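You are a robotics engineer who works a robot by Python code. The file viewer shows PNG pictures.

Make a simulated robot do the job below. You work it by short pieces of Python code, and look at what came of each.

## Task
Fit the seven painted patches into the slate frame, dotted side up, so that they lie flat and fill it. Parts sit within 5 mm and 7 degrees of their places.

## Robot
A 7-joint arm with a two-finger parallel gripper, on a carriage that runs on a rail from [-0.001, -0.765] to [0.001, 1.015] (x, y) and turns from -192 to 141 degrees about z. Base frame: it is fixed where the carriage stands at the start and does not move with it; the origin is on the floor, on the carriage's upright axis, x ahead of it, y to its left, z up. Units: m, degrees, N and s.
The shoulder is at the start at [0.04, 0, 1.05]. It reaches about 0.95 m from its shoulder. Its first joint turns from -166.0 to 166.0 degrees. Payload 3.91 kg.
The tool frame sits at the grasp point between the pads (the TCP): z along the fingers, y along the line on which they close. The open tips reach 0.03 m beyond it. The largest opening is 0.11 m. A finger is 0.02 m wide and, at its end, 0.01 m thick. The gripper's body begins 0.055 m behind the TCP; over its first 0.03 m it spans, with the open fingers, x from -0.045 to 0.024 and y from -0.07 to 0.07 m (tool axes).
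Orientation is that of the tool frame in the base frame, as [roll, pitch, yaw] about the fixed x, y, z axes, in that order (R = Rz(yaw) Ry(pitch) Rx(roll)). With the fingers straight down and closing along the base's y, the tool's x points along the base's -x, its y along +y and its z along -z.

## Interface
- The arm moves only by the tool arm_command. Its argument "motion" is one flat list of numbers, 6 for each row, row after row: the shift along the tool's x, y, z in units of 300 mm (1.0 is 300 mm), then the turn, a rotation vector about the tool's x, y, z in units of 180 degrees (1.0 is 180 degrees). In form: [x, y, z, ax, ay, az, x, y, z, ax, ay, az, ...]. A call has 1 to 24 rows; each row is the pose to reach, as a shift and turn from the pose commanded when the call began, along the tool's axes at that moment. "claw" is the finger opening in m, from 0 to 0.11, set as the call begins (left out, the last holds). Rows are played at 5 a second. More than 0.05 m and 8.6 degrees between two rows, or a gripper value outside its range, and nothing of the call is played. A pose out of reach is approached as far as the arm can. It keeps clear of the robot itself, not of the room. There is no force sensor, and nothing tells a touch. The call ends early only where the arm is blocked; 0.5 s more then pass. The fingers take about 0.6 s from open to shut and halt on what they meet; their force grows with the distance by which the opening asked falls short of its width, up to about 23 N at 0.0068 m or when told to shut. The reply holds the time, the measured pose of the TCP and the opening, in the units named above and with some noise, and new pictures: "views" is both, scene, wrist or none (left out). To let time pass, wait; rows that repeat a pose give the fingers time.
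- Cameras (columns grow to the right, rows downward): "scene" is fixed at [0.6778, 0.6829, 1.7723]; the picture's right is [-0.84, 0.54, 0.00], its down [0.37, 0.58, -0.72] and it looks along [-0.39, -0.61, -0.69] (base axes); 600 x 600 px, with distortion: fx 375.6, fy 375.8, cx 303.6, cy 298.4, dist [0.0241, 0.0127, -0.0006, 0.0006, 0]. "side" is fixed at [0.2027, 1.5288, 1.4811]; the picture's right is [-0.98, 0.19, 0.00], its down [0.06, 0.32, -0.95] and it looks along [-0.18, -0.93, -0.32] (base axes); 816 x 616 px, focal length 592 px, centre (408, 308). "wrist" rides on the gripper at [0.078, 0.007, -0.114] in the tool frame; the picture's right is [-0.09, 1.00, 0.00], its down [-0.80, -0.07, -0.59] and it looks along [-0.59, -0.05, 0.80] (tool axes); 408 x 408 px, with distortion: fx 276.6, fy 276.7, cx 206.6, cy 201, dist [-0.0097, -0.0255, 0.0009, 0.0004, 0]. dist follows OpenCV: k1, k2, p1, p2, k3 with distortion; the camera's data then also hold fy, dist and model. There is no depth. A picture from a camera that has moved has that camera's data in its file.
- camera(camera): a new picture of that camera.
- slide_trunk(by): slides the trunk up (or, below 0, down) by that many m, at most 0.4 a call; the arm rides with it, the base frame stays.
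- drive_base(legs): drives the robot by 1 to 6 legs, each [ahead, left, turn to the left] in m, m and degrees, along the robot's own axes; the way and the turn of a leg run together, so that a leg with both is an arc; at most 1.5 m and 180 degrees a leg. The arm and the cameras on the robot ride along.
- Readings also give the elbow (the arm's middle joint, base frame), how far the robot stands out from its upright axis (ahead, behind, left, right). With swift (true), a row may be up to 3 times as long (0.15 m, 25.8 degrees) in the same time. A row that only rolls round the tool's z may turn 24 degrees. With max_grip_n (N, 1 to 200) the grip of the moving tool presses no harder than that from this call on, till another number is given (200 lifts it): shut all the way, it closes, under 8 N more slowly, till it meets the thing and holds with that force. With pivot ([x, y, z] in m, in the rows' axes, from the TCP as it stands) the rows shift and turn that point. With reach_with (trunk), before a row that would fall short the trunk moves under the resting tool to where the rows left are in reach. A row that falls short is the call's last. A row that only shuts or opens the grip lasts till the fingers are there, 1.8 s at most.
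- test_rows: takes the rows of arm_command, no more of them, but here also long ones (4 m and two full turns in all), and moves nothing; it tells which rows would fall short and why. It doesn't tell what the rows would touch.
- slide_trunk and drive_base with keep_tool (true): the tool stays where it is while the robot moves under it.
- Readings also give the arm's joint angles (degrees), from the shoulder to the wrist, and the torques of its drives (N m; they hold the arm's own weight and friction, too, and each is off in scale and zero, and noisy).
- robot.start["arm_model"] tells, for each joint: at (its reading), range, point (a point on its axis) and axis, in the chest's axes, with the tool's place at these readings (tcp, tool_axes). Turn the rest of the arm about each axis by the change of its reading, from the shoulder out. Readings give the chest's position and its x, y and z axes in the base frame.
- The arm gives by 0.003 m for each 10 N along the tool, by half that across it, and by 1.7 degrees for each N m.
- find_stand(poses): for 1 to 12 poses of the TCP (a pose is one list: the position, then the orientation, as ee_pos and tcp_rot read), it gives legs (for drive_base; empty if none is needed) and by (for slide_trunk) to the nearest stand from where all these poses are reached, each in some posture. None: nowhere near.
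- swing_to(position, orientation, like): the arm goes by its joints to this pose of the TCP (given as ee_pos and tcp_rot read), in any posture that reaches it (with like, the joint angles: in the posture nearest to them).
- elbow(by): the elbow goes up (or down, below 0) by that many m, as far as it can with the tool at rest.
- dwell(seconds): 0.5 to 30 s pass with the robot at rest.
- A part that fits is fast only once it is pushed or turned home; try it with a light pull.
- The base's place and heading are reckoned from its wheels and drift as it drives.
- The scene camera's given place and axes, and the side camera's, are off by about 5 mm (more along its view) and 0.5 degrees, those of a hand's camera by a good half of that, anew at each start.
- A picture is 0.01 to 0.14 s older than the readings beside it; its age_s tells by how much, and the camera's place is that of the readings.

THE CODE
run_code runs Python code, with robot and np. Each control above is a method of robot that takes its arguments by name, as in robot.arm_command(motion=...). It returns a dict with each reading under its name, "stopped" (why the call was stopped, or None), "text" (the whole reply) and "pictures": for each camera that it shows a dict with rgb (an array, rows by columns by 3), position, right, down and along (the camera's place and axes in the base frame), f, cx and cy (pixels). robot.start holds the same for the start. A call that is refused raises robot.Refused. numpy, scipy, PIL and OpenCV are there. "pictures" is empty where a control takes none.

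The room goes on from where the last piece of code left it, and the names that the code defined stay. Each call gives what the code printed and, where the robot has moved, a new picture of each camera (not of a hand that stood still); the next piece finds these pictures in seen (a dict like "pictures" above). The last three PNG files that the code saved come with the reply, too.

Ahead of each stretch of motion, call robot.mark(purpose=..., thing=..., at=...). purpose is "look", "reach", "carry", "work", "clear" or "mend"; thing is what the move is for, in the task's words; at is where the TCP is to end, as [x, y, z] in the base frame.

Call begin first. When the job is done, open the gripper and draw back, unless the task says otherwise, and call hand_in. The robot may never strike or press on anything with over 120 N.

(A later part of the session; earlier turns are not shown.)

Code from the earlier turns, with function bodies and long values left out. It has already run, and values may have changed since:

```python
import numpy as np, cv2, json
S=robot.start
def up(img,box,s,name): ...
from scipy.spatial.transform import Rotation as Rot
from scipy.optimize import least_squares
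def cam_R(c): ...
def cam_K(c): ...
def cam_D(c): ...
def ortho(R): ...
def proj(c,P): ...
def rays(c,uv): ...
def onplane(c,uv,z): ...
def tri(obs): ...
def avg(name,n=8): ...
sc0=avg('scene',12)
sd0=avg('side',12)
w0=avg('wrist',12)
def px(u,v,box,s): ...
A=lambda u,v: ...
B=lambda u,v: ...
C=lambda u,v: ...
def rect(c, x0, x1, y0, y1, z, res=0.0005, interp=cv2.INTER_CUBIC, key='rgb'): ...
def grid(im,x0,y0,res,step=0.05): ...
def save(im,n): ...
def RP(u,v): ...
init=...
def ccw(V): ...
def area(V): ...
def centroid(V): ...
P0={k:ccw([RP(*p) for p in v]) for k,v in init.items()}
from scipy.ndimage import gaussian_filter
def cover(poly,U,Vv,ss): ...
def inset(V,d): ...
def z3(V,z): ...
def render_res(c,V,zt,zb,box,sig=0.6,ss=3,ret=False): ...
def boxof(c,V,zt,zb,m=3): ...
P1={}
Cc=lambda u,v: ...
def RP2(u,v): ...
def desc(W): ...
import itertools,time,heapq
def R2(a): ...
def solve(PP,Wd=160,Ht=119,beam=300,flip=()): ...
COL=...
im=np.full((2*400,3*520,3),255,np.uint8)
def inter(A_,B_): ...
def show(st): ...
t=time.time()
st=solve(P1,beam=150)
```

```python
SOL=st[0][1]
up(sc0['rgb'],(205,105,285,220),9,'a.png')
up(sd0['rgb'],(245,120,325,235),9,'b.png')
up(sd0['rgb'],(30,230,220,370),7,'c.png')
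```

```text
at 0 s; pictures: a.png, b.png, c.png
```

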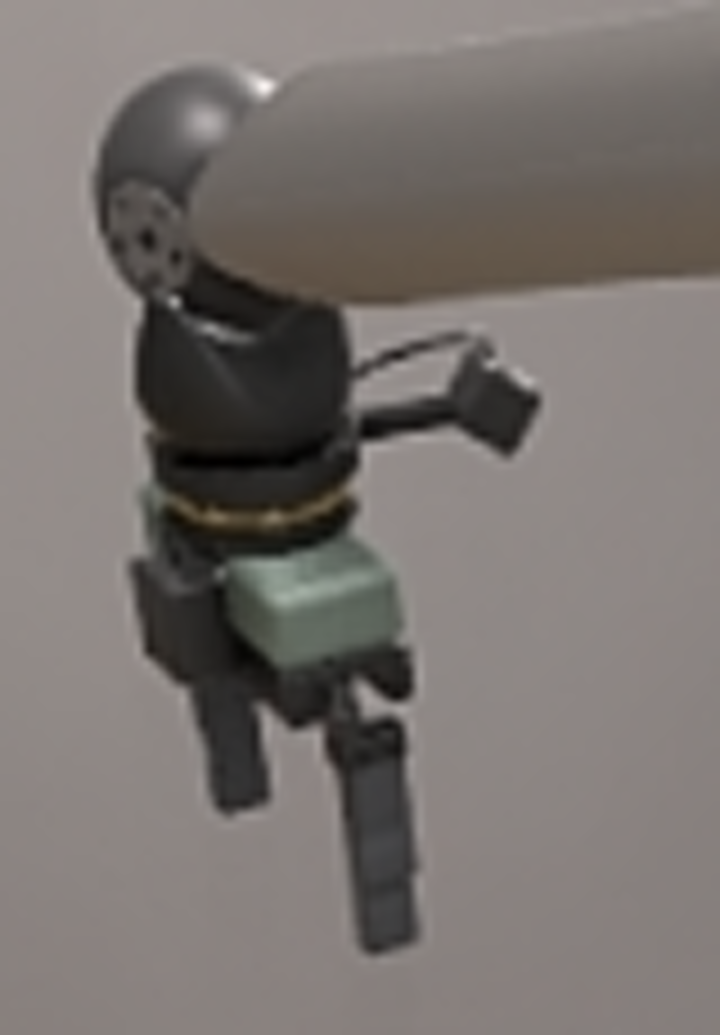

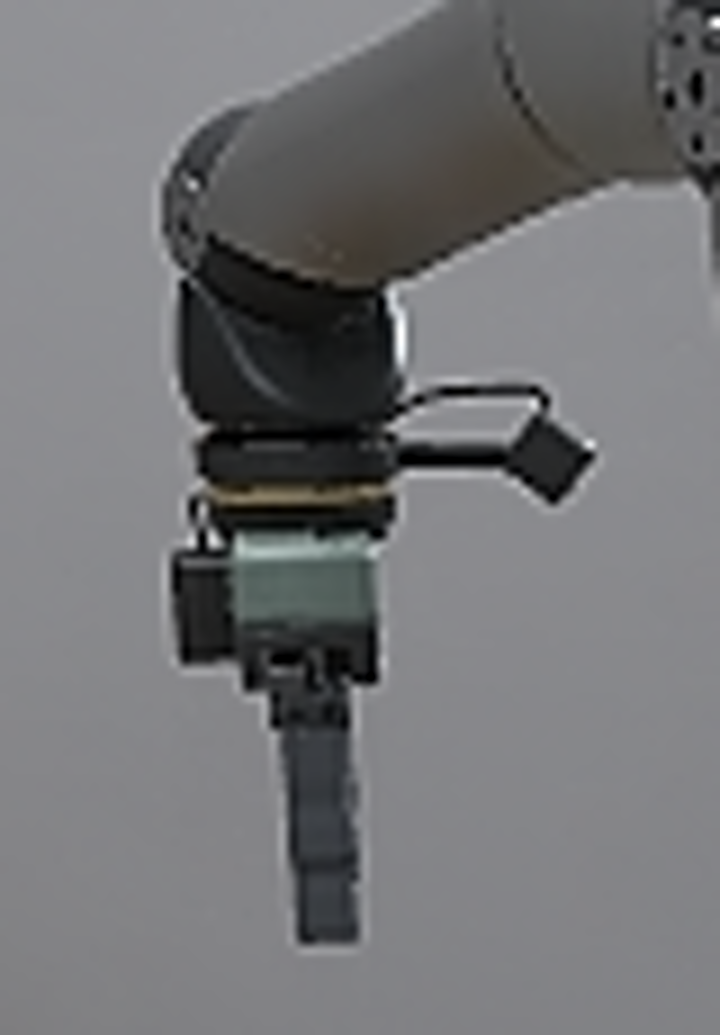

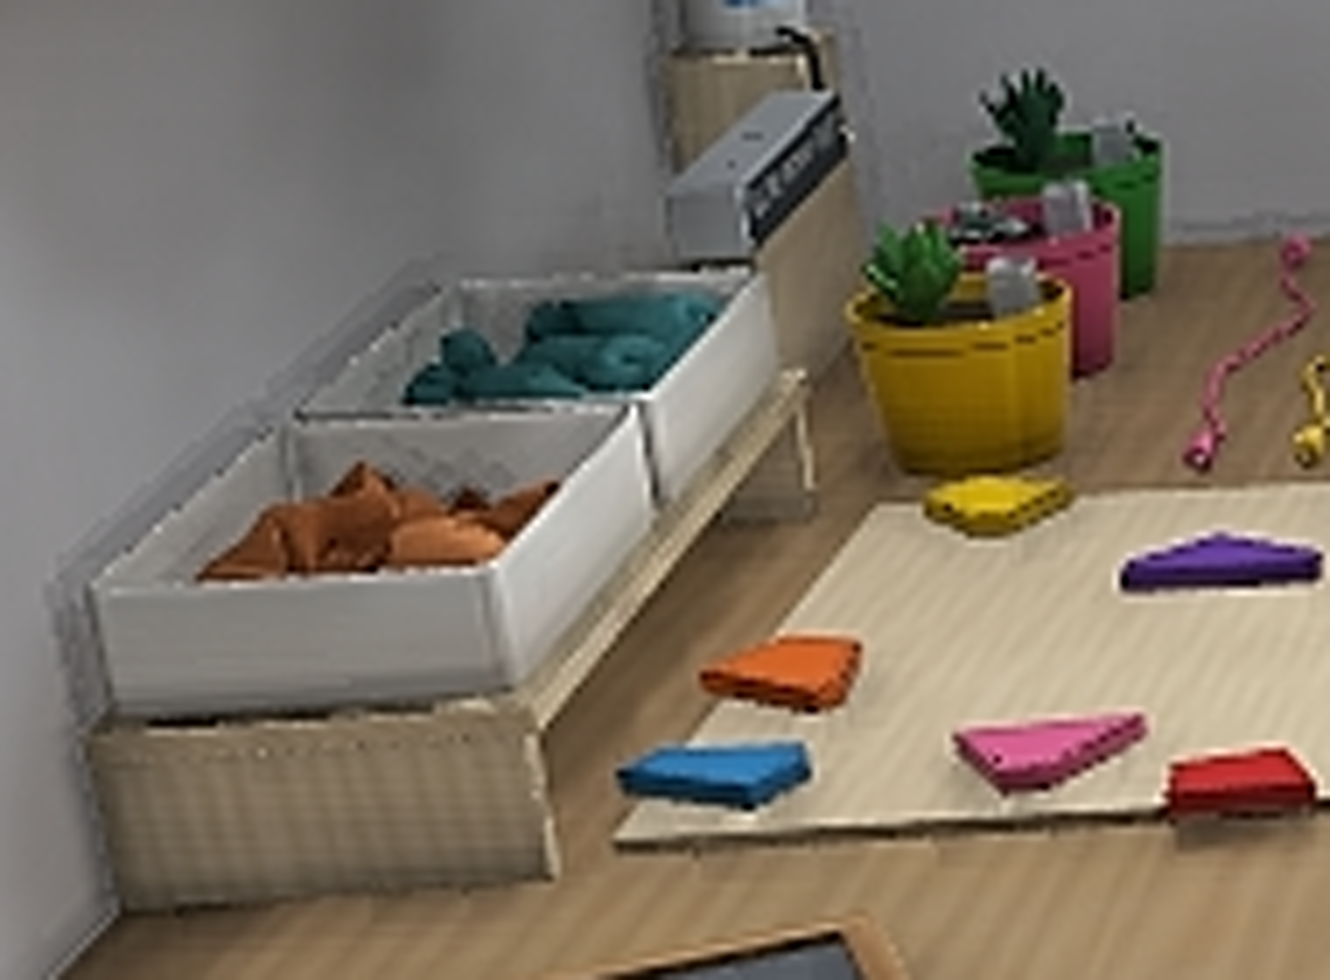

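```python
save(grid(rect(sc0,0.53,0.79,-0.04,0.20,0.841,0.00025),0.53,-0.04,0.00025),'a.png')
up(sd0['rgb'],(68,352,175,410),12,'b.png')
ps=[];ims=[]
for i in range(10):
    p=robot.camera(camera='wrist')['pictures']['wrist']; ps.append(np.r_[p['position'],p['along'],p['right']]); ims.append(p['rgb'].astype(np.float32))
print(np.std(ps,0), np.mean(ps,0))
print([np.round(cv2.phaseCorrelate(ims[0].mean(2),i.mean(2))[0],2) for i in ims[1:5]],[round(i.mean(),1) for i in ims])
up(w0['rgb'],(0,100,408,330),3,'c.png')
poses=[[0.648,-0.55,0.866,180,0,180],[0.648,-0.55,0.95,180,0,180],[0.70,0.11,0.866,180,0,180],[0.70,0.11,0.95,180,0,180],[0.72,0.06,0.87,180,0,180],[0.455,-0.53,0.866,180,0,180],[0.69,-0.19,0.866,180,0,180]]
print(robot.find_stand(poses=poses))
```

```text
[2.77555756e-17 5.55111512e-17 0.00000000e+00 0.00000000e+00
 6.93889390e-18 0.00000000e+00 0.00000000e+00 0.00000000e+00
 0.00000000e+00] [ 1.6470e-01 -3.6670e-01  1.2798e+00  5.9220e-01 -5.1500e-02 -8.0420e-01
  8.7800e-02  9.9610e-01  9.0000e-04]
[array([ 0., -0.]), array([0., 0.]), array([ 0., -0.]), array([0., 0.])] [np.float32(131.2), np.float32(125.0), np.float32(114.2), np.float32(130.5), np.float32(134.7), np.float32(115.6), np.float32(122.0), np.float32(116.5), np.float32(121.0), np.float32(125.6)]
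{'stopped': None, 'text': 'legs: None\nby: None', 'legs': None, 'by': None, 'pictures': {}}
at 0 s; pictures: scene, wrist, side, a.png, b.png, c.png
```

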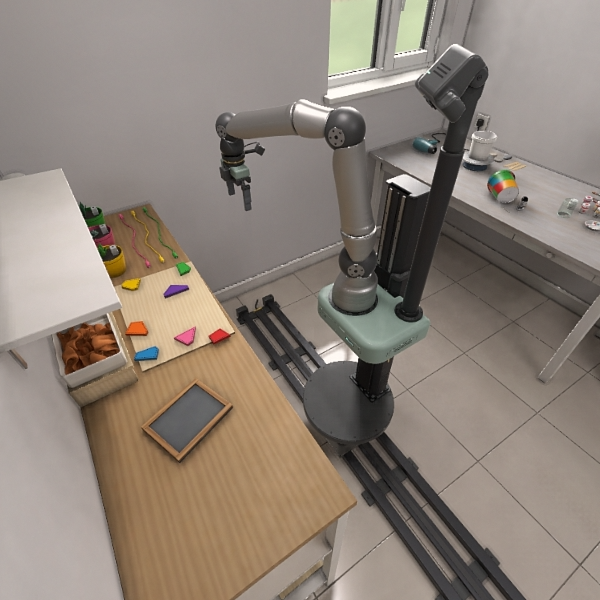

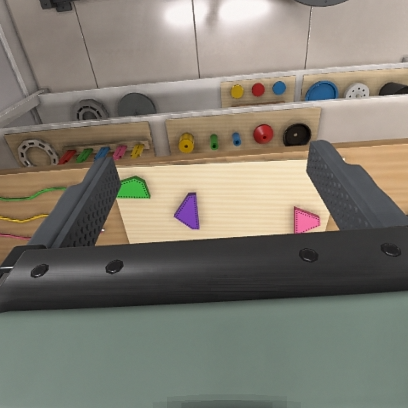

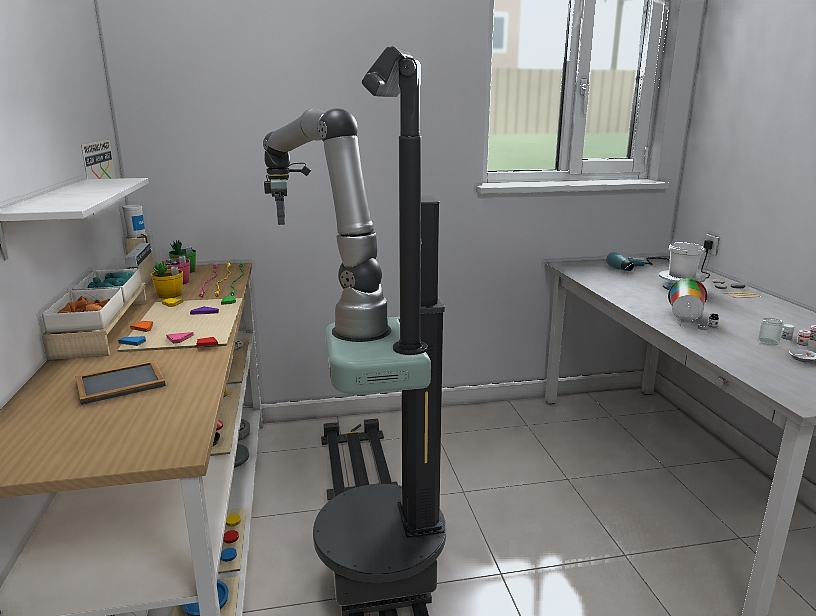

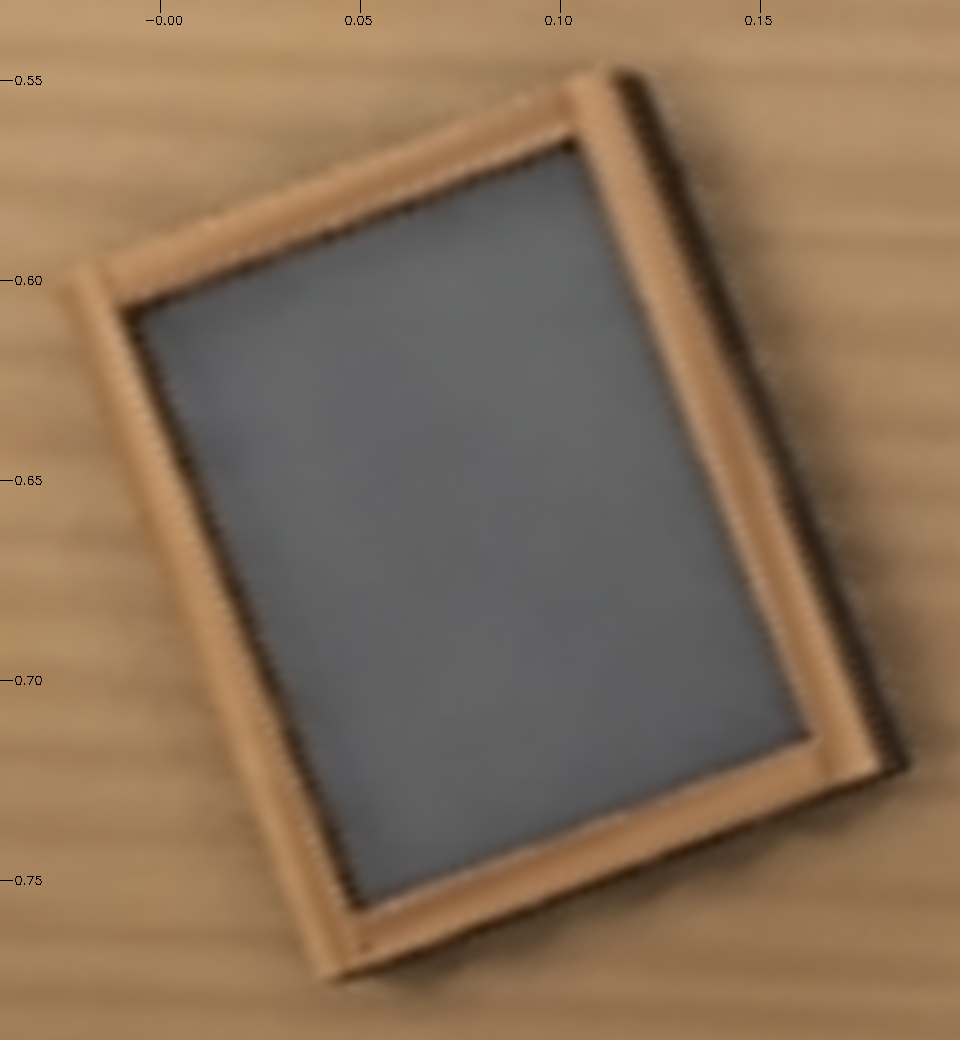

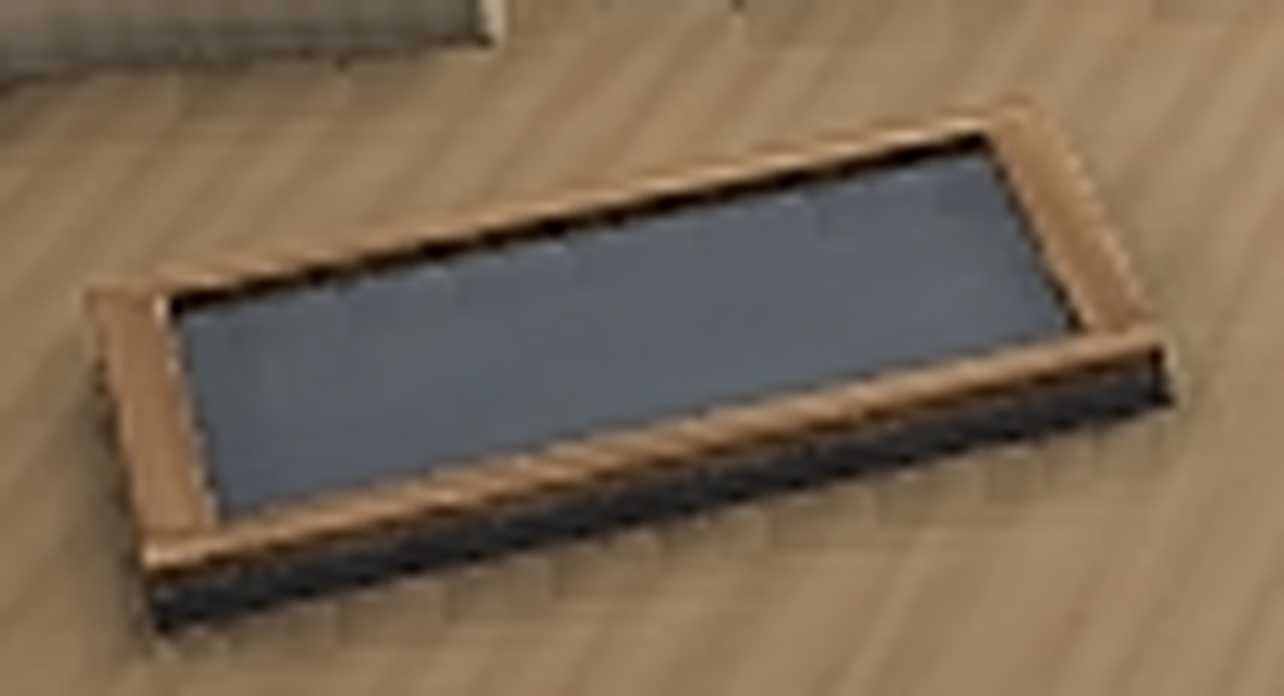

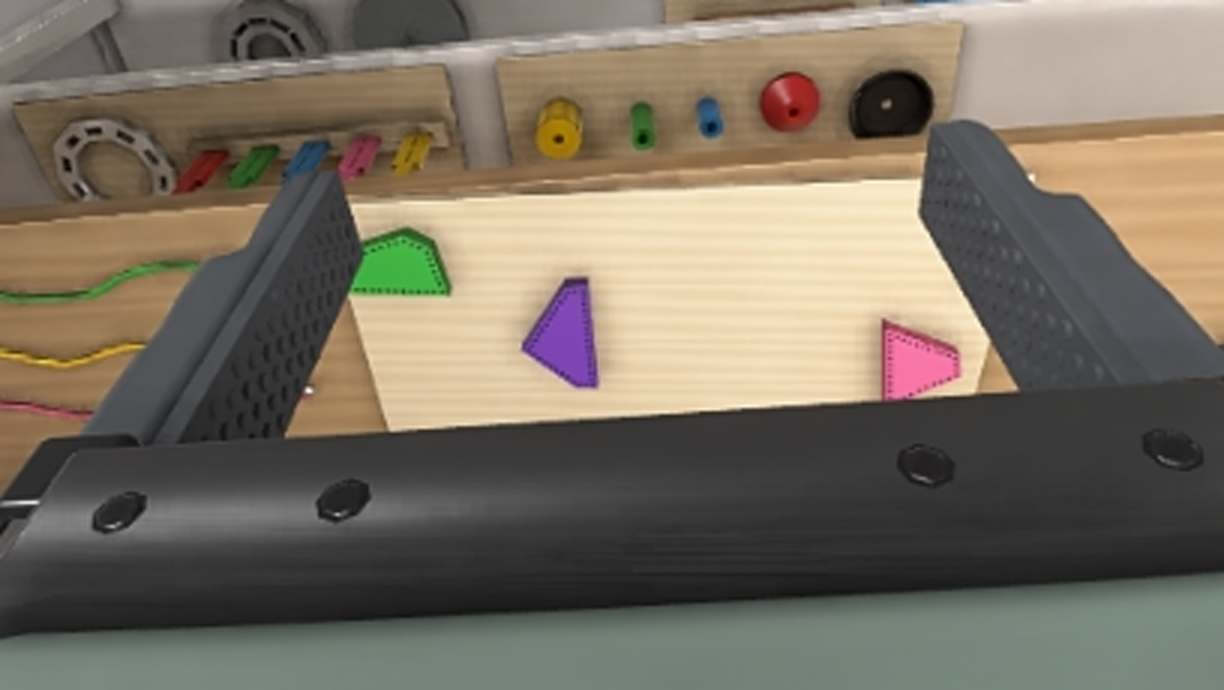

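```python
def rpy2R(r): return Rot.from_euler('xyz',r,degrees=True)
def downR(yaw): return Rot.from_euler('xyz',[180,0,yaw],degrees=True)   # yaw = heading of tool x in base
cur={'p':np.array(S['ee_pos']),'R':rpy2R(S['tcp_rot'])}
def rel(p,R,c=None):
    c=c or cur
    return list(c['R'].inv().apply(np.array(p)-c['p'])/0.3)+list((c['R'].inv()*R).as_rotvec()/np.pi)
for d in (0.68,0.70,0.715,0.725,0.735,0.745):
    p=[0.04+d*np.cos(-0.5),d*np.sin(-0.5),0.866]
    print(d,robot.test_rows(motion=rel(p,downR(180)))['text'])
for sub in ([0,1],[2,3,4,5,6],[0,2],[0,4],[2,3,4,5,6,0]):
    print(sub,robot.find_stand(poses=[poses[i] for i in sub])['text'])
```

```text
0.68 every row is in reach
0.7 every row is in reach
0.715 every row is in reach
0.725 every row is in reach
0.735 every row is in reach
0.745 would fall short: row 1 (row 1: the arm is stretched; short by 0.004 m and 0.0 degrees; another posture of the arm reaches the last pose; with reach_with the robot looks for a place from which the rows are in reach)
[0, 1] legs: [[-0.0005, -0.526, 0.0]]
by: 0.0
[2, 3, 4, 5, 6] legs: [[-0.0001, -0.076, 0.0]]
by: 0.0
[0, 2] legs: None
by: None
[0, 4] legs: None
by: None
[2, 3, 4, 5, 6, 0] legs: None
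by: None
at 0 s; pictures: scene, wrist, side
```

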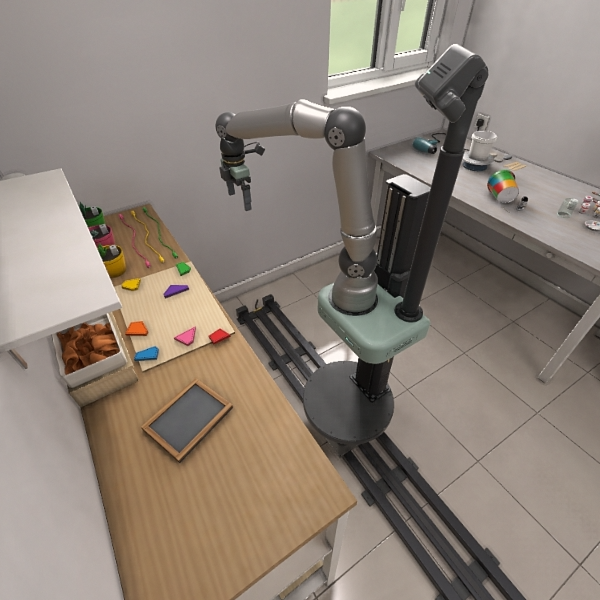

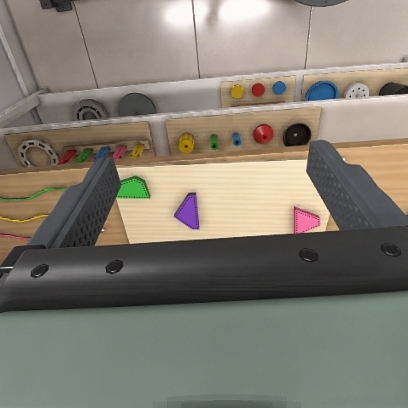

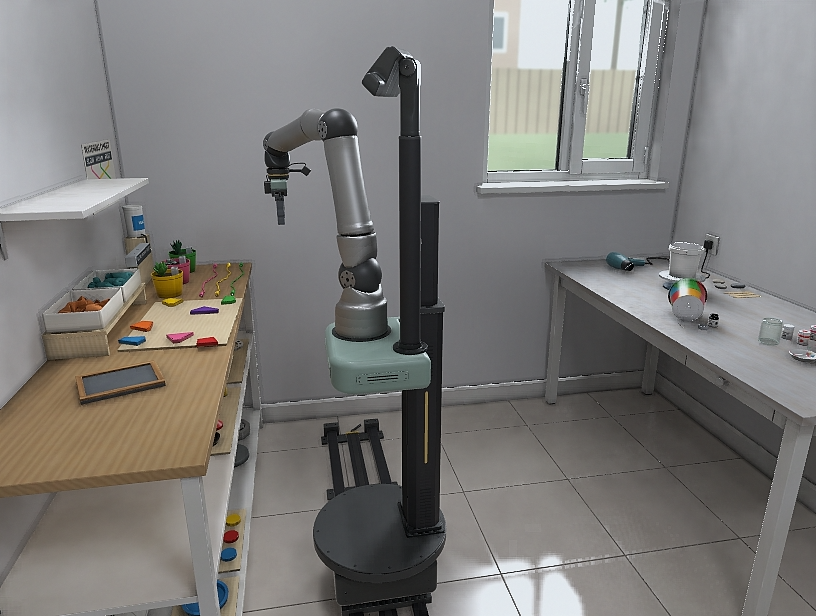

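```python
from scipy.interpolate import interp1d
def wrap(a): return (a+180)%360-180
cur['yaw']=180.
LOG=[]
def plan(wps,v=0.22,w=40.,blend=0.03,acc=0.6,vend=None):
    """wps: list of (x,y,z,yaw) (yaw unwrapped); returns rows of (x,y,z,yaw) at 5 Hz, corners rounded"""
    Q=np.array([[*cur['p'],cur['yaw']]]+[list(q) for q in wps],float)
    sc=np.array([1,1,1,v/w])
    Z=Q*sc
    pts=[Z[0]]
    for i in range(1,len(Z)-1):
        a=Z[i-1]-Z[i];b=Z[i+1]-Z[i];la=np.linalg.norm(a);lb=np.linalg.norm(b)
        ra=min(blend,la*(0.6 if i==1 else .5));rb=min(blend*1.5,lb*(0.6 if i==len(Z)-2 else .5))
        A_=Z[i]+a/la*ra;B_=Z[i]+b/lb*rb
        for t in np.linspace(0,1,12): pts.append((1-t)**2*A_+2*t*(1-t)*Z[i]+t*t*B_)
    pts.append(Z[-1]);pts=np.array(pts)
    d=np.diff(pts,axis=0); ds=np.maximum(np.linalg.norm(d[:,:3],axis=1),np.abs(d[:,3]))+1e-9
    s=np.r_[0,np.cumsum(ds)];L=s[-1]
    T=max(L/v+acc,2*acc*min(1,np.sqrt(L/(v*acc))),0.4); n=int(np.ceil(T/0.2-1e-6)); T=n*.2
    ta=min(acc,T/2); tt=np.linspace(0,T,400)
    vel=np.minimum(1,np.minimum(tt,T-tt)/ta); vel=0.5-0.5*np.cos(np.pi*vel)
    ss=np.r_[0,np.cumsum((vel[1:]+vel[:-1])/2)];ss*=L/ss[-1]
    sr=np.interp(np.arange(1,n+1)*.2,tt,ss)
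    return interp1d(s,pts,axis=0)(np.clip(sr,0,L))/sc
def rows_of(Q): 
    m=[]
    for q in Q: m+=rel(q[:3],downR(q[3]))
    return [float(x) for x in m]
def go(wps,claw=None,test=False,**kw):
    extra={k:kw.pop(k) for k in ('max_grip_n',) if k in kw}
    Q=plan(wps,**kw)
    if test:
        print(len(Q),'rows;',robot.test_rows(motion=rows_of(Q[:24]))['text']); return Q
    for i in range(0,len(Q),24):
        q=Q[i:i+24]; a=dict(motion=rows_of(q),**extra)
        if claw is not None and i==0: a['claw']=claw
        r=robot.arm_command(**a)
        cur['p']=q[-1,:3].copy();cur['yaw']=q[-1,3];cur['R']=downR(cur['yaw'])
        LOG.append(r)
        if r['stopped']: print('STOPPED',r['text']); raise RuntimeError('stopped')
    report(r); return r
def report(r):
    e=np.array(r['ee_pos'])-cur['p']; er=np.degrees((rpy2R(r['tcp_rot'])*cur['R'].inv()).as_rotvec())
    print('t',r['t'],'pos',r['ee_pos'],'err mm',np.round(e*1000,1),'rot err',np.round(er,2),'w',r['gripper_width'],'q',r['joint angles'],'tq',r['joint torques'],'chest',r['chest position'])
VIEWS={}
def look(name,n=6):
    ims=[];ps=[]
    for i in range(n):
        p=robot.camera(camera='wrist')['pictures']['wrist']; ims.append(p['rgb'].astype(np.float32)); ps.append(p)
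    c=dict(p); c['f32']=np.mean(ims,0); c['rgb']=np.clip(c['f32']+.5,0,255).astype(np.uint8)
    for k in('position','right','down','along'): c[k]=np.mean([q[k] for q in ps],0)
    c['spread']=np.std([q['position'] for q in ps],0)
    c['read']=LOG[-1]; c['cmd']=np.r_[cur['p'],cur['yaw']]
    VIEWS[name]=c; return c
w0['read']=S; w0['cmd']=np.r_[cur['p'],180]; VIEWS['start']=w0
go([(0.50,-0.43,1.03,180)],test=True)
robot.mark(purpose='reach',thing='purple patch',at=[0.528,-0.445,0.865])
r=go([(0.40,-0.41,1.12,180),(0.50,-0.435,1.02,180)],claw=0.075,blend=0.08)
c=look('p_hi'); print(c['spread'],c['position']); print(r['text'])
up(c['rgb'],(0,0,408,260),3,'a.png')
```

```text
10 rows; every row is in reach
t 2.5 pos [0.5012, -0.434, 1.0199] err mm [ 1.2  1.  -0.1] rot err [0. 0. 0.] w 0.0751 q [36.8, 42.2, -11.8, 67.6, 8.4, 71.0, -48.3] tq [-0.67, -23.96, -1.7, -8.12, 0.1, -0.1, -0.01] chest [0.0001, 0.0005, 1.05]
[5.55111512e-17 0.00000000e+00 2.22044605e-16] [ 0.4222 -0.4281  1.1328]
t: 2.5
ee_pos: [0.5012, -0.434, 1.0199]
tcp_rot: [180.0, 0.0, 180.0]
gripper_width: 0.0751
joint angles: [36.8, 42.2, -11.8, 67.6, 8.4, 71.0, -48.3]
joint torques: [-0.67, -23.96, -1.7, -8.12, 0.1, -0.1, -0.01]
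elbow: [0.262, -0.1744, 1.3103]
joints allow a turn about the tool's z of: [240.0, -140.0]
trunk travel left (down, up): [-0.495, 0.095]
robot x, y, heading: [0.0022, 0.0005, 0.0]
stands out: [0.555, 0.209, 1.225, 0.975]
chest position: [0.0001, 0.0005, 1.05]
chest axes: [[1.0, 0.0, 0.0], [0.0, 1.0, 0.0], [0.0, 0.0, 1.0]]
at 2 s; pictures: scene, wrist, side, a.png
```

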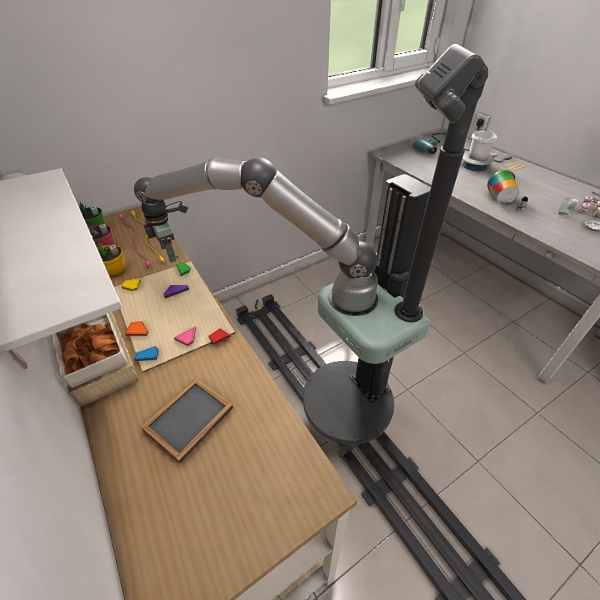

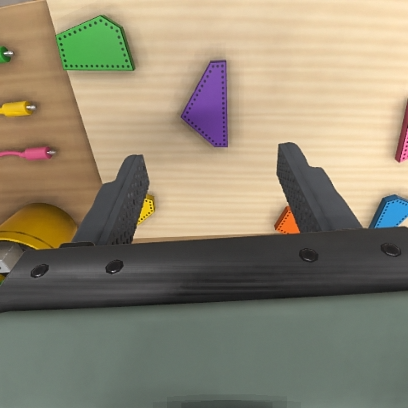

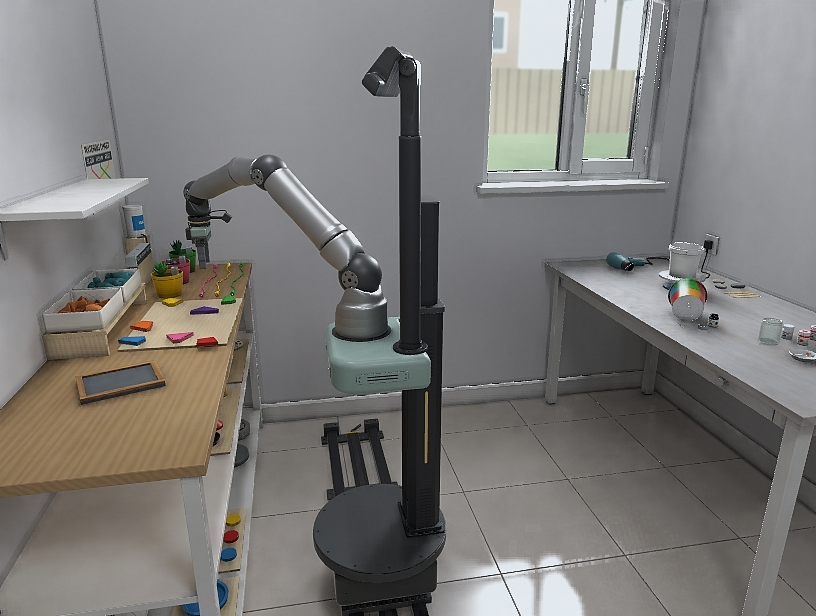

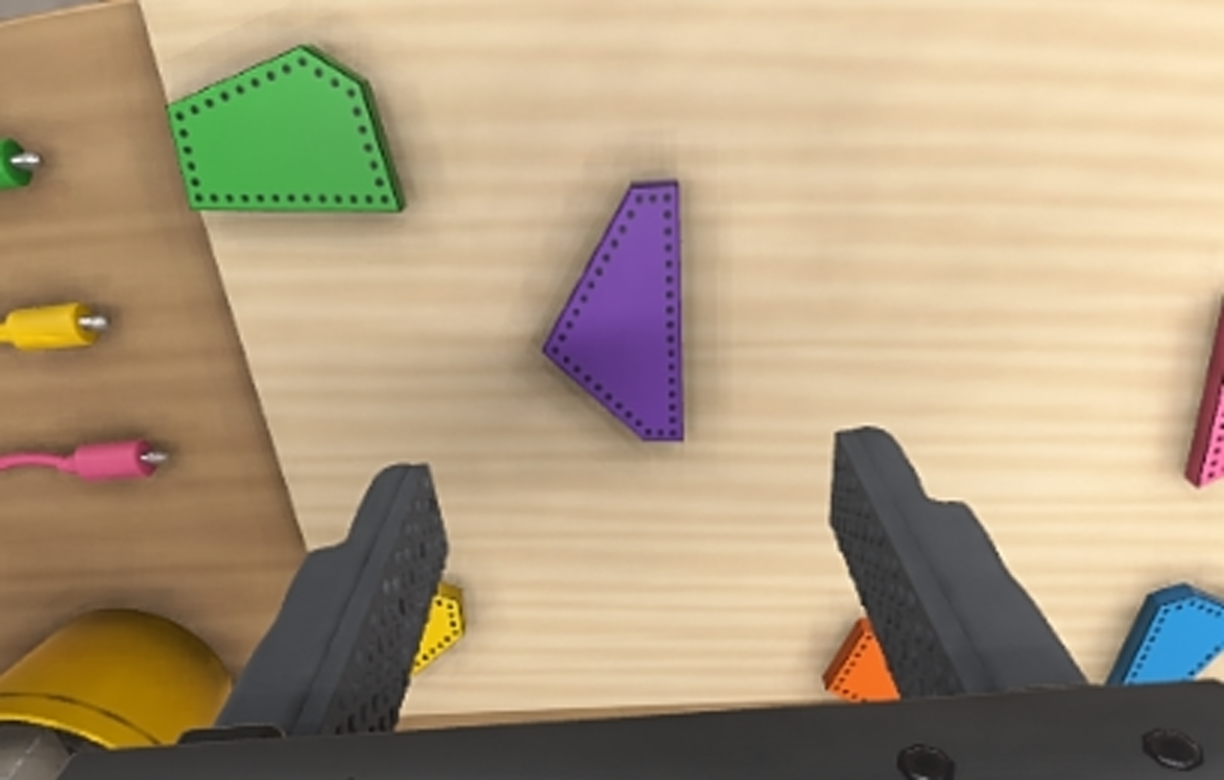

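```python
from scipy.ndimage import gaussian_laplace, maximum_filter, map_coordinates
# nominal hand-eye from the start reading
def tool_of(c): 
    return np.array(c['read']['ee_pos']),rpy2R(c['read']['tcp_rot']).as_matrix()
for nm,c in VIEWS.items():
    p,R=tool_of(c); print(nm,R.T@(c['position']-p),np.round(R.T@ortho(cam_R(c)),4).tolist())
HE_t=np.array([0.0789,0.0064,-0.1129]); HE_R=tool_of(w0)[1].T@ortho(cam_R(w0))
def sdist(V,Q):
    E=np.roll(V,-1,0)-V;N=np.c_[E[:,1],-E[:,0]];N/=np.linalg.norm(N,axis=1)[:,None]
    return (np.atleast_2d(Q)@N.T-(N*V).sum(1)).max(1)
def chroma(I): return I/(I.sum(-1,keepdims=True)+1e-6)
def dots(c,k,V,z,res=0.0002,margin=0.006,thr=0.10,dbg=None):
    x0,y0=V.min(0)-0.012;x1,y1=V.max(0)+0.012
    I=rect(c,x0,x1,y0,y1,z,res,key='f32')
    g=np.clip(I.max(2),1,None)
    s=0.00075/res
    Lp=gaussian_laplace(g,s)*s*s/ (gaussian_filter(g,2.5*s)+5)
    gs=gaussian_filter(g,s)
    gy,gx=np.gradient(gs); gyy,gyx=np.gradient(gy); _,gxx=np.gradient(gx)
    lmin=((gxx+gyy)/2-np.sqrt(((gxx-gyy)/2)**2+gyx**2))*s*s/(gaussian_filter(g,2.5*s)+5)
    m=(Lp==maximum_filter(Lp,int(0.003/res)))&(Lp>thr)&(lmin>0.2*Lp)
    col=np.array(COL[k],float); cc=col/col.sum()-1/3
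    out=[]
    for r_,c_ in zip(*np.nonzero(m)):
        if min(r_,c_)<12 or r_>g.shape[0]-13 or c_>g.shape[1]-13: continue
        P=np.array([x0+r_*res,y0+c_*res])
        if sdist(V,P)[0]>margin: continue
        a=np.linspace(0,2*np.pi,12,endpoint=False);rr=0.0019/res
        ring=np.stack([map_coordinates(I[...,j],[r_+rr*np.cos(a),c_+rr*np.sin(a)],order=1) for j in range(3)],1)
        ch=chroma(np.clip(ring,0,None))-1/3
        cs=ch@cc/(np.linalg.norm(ch,axis=1)*np.linalg.norm(cc)+1e-9)
        if cs.min()<0.85 or np.linalg.norm(ch,axis=1).min()<0.3*np.linalg.norm(cc): continue
        rv=ring.max(1)
        if rv.min()<0.6*np.median(rv): continue
        dr=0.5*(Lp[r_-1,c_]-Lp[r_+1,c_])/(Lp[r_-1,c_]-2*Lp[r_,c_]+Lp[r_+1,c_]); dc=0.5*(Lp[r_,c_-1]-Lp[r_,c_+1])/(Lp[r_,c_-1]-2*Lp[r_,c_]+Lp[r_,c_+1])
        out.append(P+np.array([dr,dc])*res)
    out=np.array(out).reshape(-1,2)
    if dbg is not None:
        J=np.clip(I,0,255).astype(np.uint8).copy()
        for P in out: cv2.circle(J,(int(round((P[1]-y0)/res*16)),int(round((P[0]-x0)/res*16))),9*16,(255,255,255),1,cv2.LINE_AA,4)
        cv2.polylines(J,[np.round(np.c_[(V[:,1]-y0)/res,(V[:,0]-x0)/res]*16).astype(np.int32)],True,(0,255,255),1,cv2.LINE_AA,4)
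        dbg.append(J)
    return out,(proj(c,z3(out,z)) if len(out) else np.zeros((0,2)))
def tile(L,name):
    H=max(a.shape[0] for a in L); save(np.hstack([np.pad(a,((0,H-a.shape[0]),(0,6),(0,0))) for a in L]),name)
D=[]
for k in('purple','green'):
    d,uv=dots(VIEWS['p_hi'],k,P1[k],.841,dbg=D,thr=0.05); print(k,len(d))
tile(D,'a.png')
E=lambda u,v:px(u,v,(0,0),3)
print(tri([(w0,C(338,305)),(VIEWS['p_hi'],E(543,351))]),tri([(w0,C(436,356)),(VIEWS['p_hi'],E(683,440))]),tri([(w0,C(241,233)),(VIEWS['p_hi'],E(401,211))]))
print(P1['purple'])
```

```text
start [ 0.0789  0.0068 -0.1129] [[-0.0878, -0.801, -0.5922], [0.9961, -0.0712, -0.0515], [-0.0009, -0.5944, 0.8042]]
p_hi [ 0.079   0.0059 -0.1129] [[-0.0872, -0.8012, -0.592], [0.9962, -0.0706, -0.0512], [-0.0007, -0.5942, 0.8043]]
purple 40
green 31
(array([ 0.52450652, -0.46560127,  0.83518063]), [array([0.14, 0.01]), array([-0.26, -0.03])]) (array([ 0.56223569, -0.41731406,  0.83832684]), [array([0.56, 0.2 ]), array([-1.04, -0.36])]) (array([ 0.47292231, -0.50544659,  0.83734253]), [array([ 0.21, -0.03]), array([-0.42,  0.02])])
[[ 0.52837683 -0.4702126 ]
 [ 0.56658109 -0.43522457]
 [ 0.56700419 -0.42185172]
 [ 0.47726582 -0.42087405]
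 [ 0.47766945 -0.43566204]]
at 2 s; pictures: a.png
```

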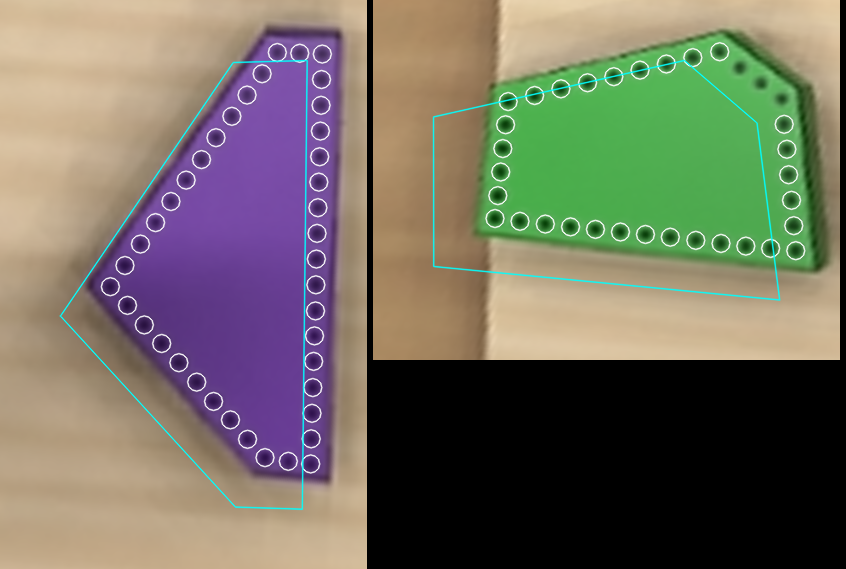

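```python
r=go([(0.521,-0.442,0.96,178.6),(0.523,-0.442,0.895,178.6)],v=0.18)
c=look('p_lo'); p,R=tool_of(c); print(R.T@(c['position']-p),c['position'])
up(c['rgb'],(0,0,408,260),3,'a.png')
up(c['rgb'],(90,130,170,230),10,'b.png')
up(c['rgb'],(260,120,340,220),10,'c.png')
```

```text
t 4.3 pos [0.5246, -0.4418, 0.8949] err mm [ 1.6  0.2 -0.1] rot err [0.  0.1 0.2] w 0.0751 q [36.7, 53.4, -10.5, 67.3, 9.7, 60.3, -46.6] tq [0.05, -26.04, -1.97, -8.05, 0.04, -0.02, 0.0] chest [0.0002, 0.0005, 1.05]
[ 0.07914666  0.006248   -0.11366204] [ 0.4458 -0.4339  1.0087]
at 4 s; pictures: scene, wrist, side, a.png, b.png, c.png
```

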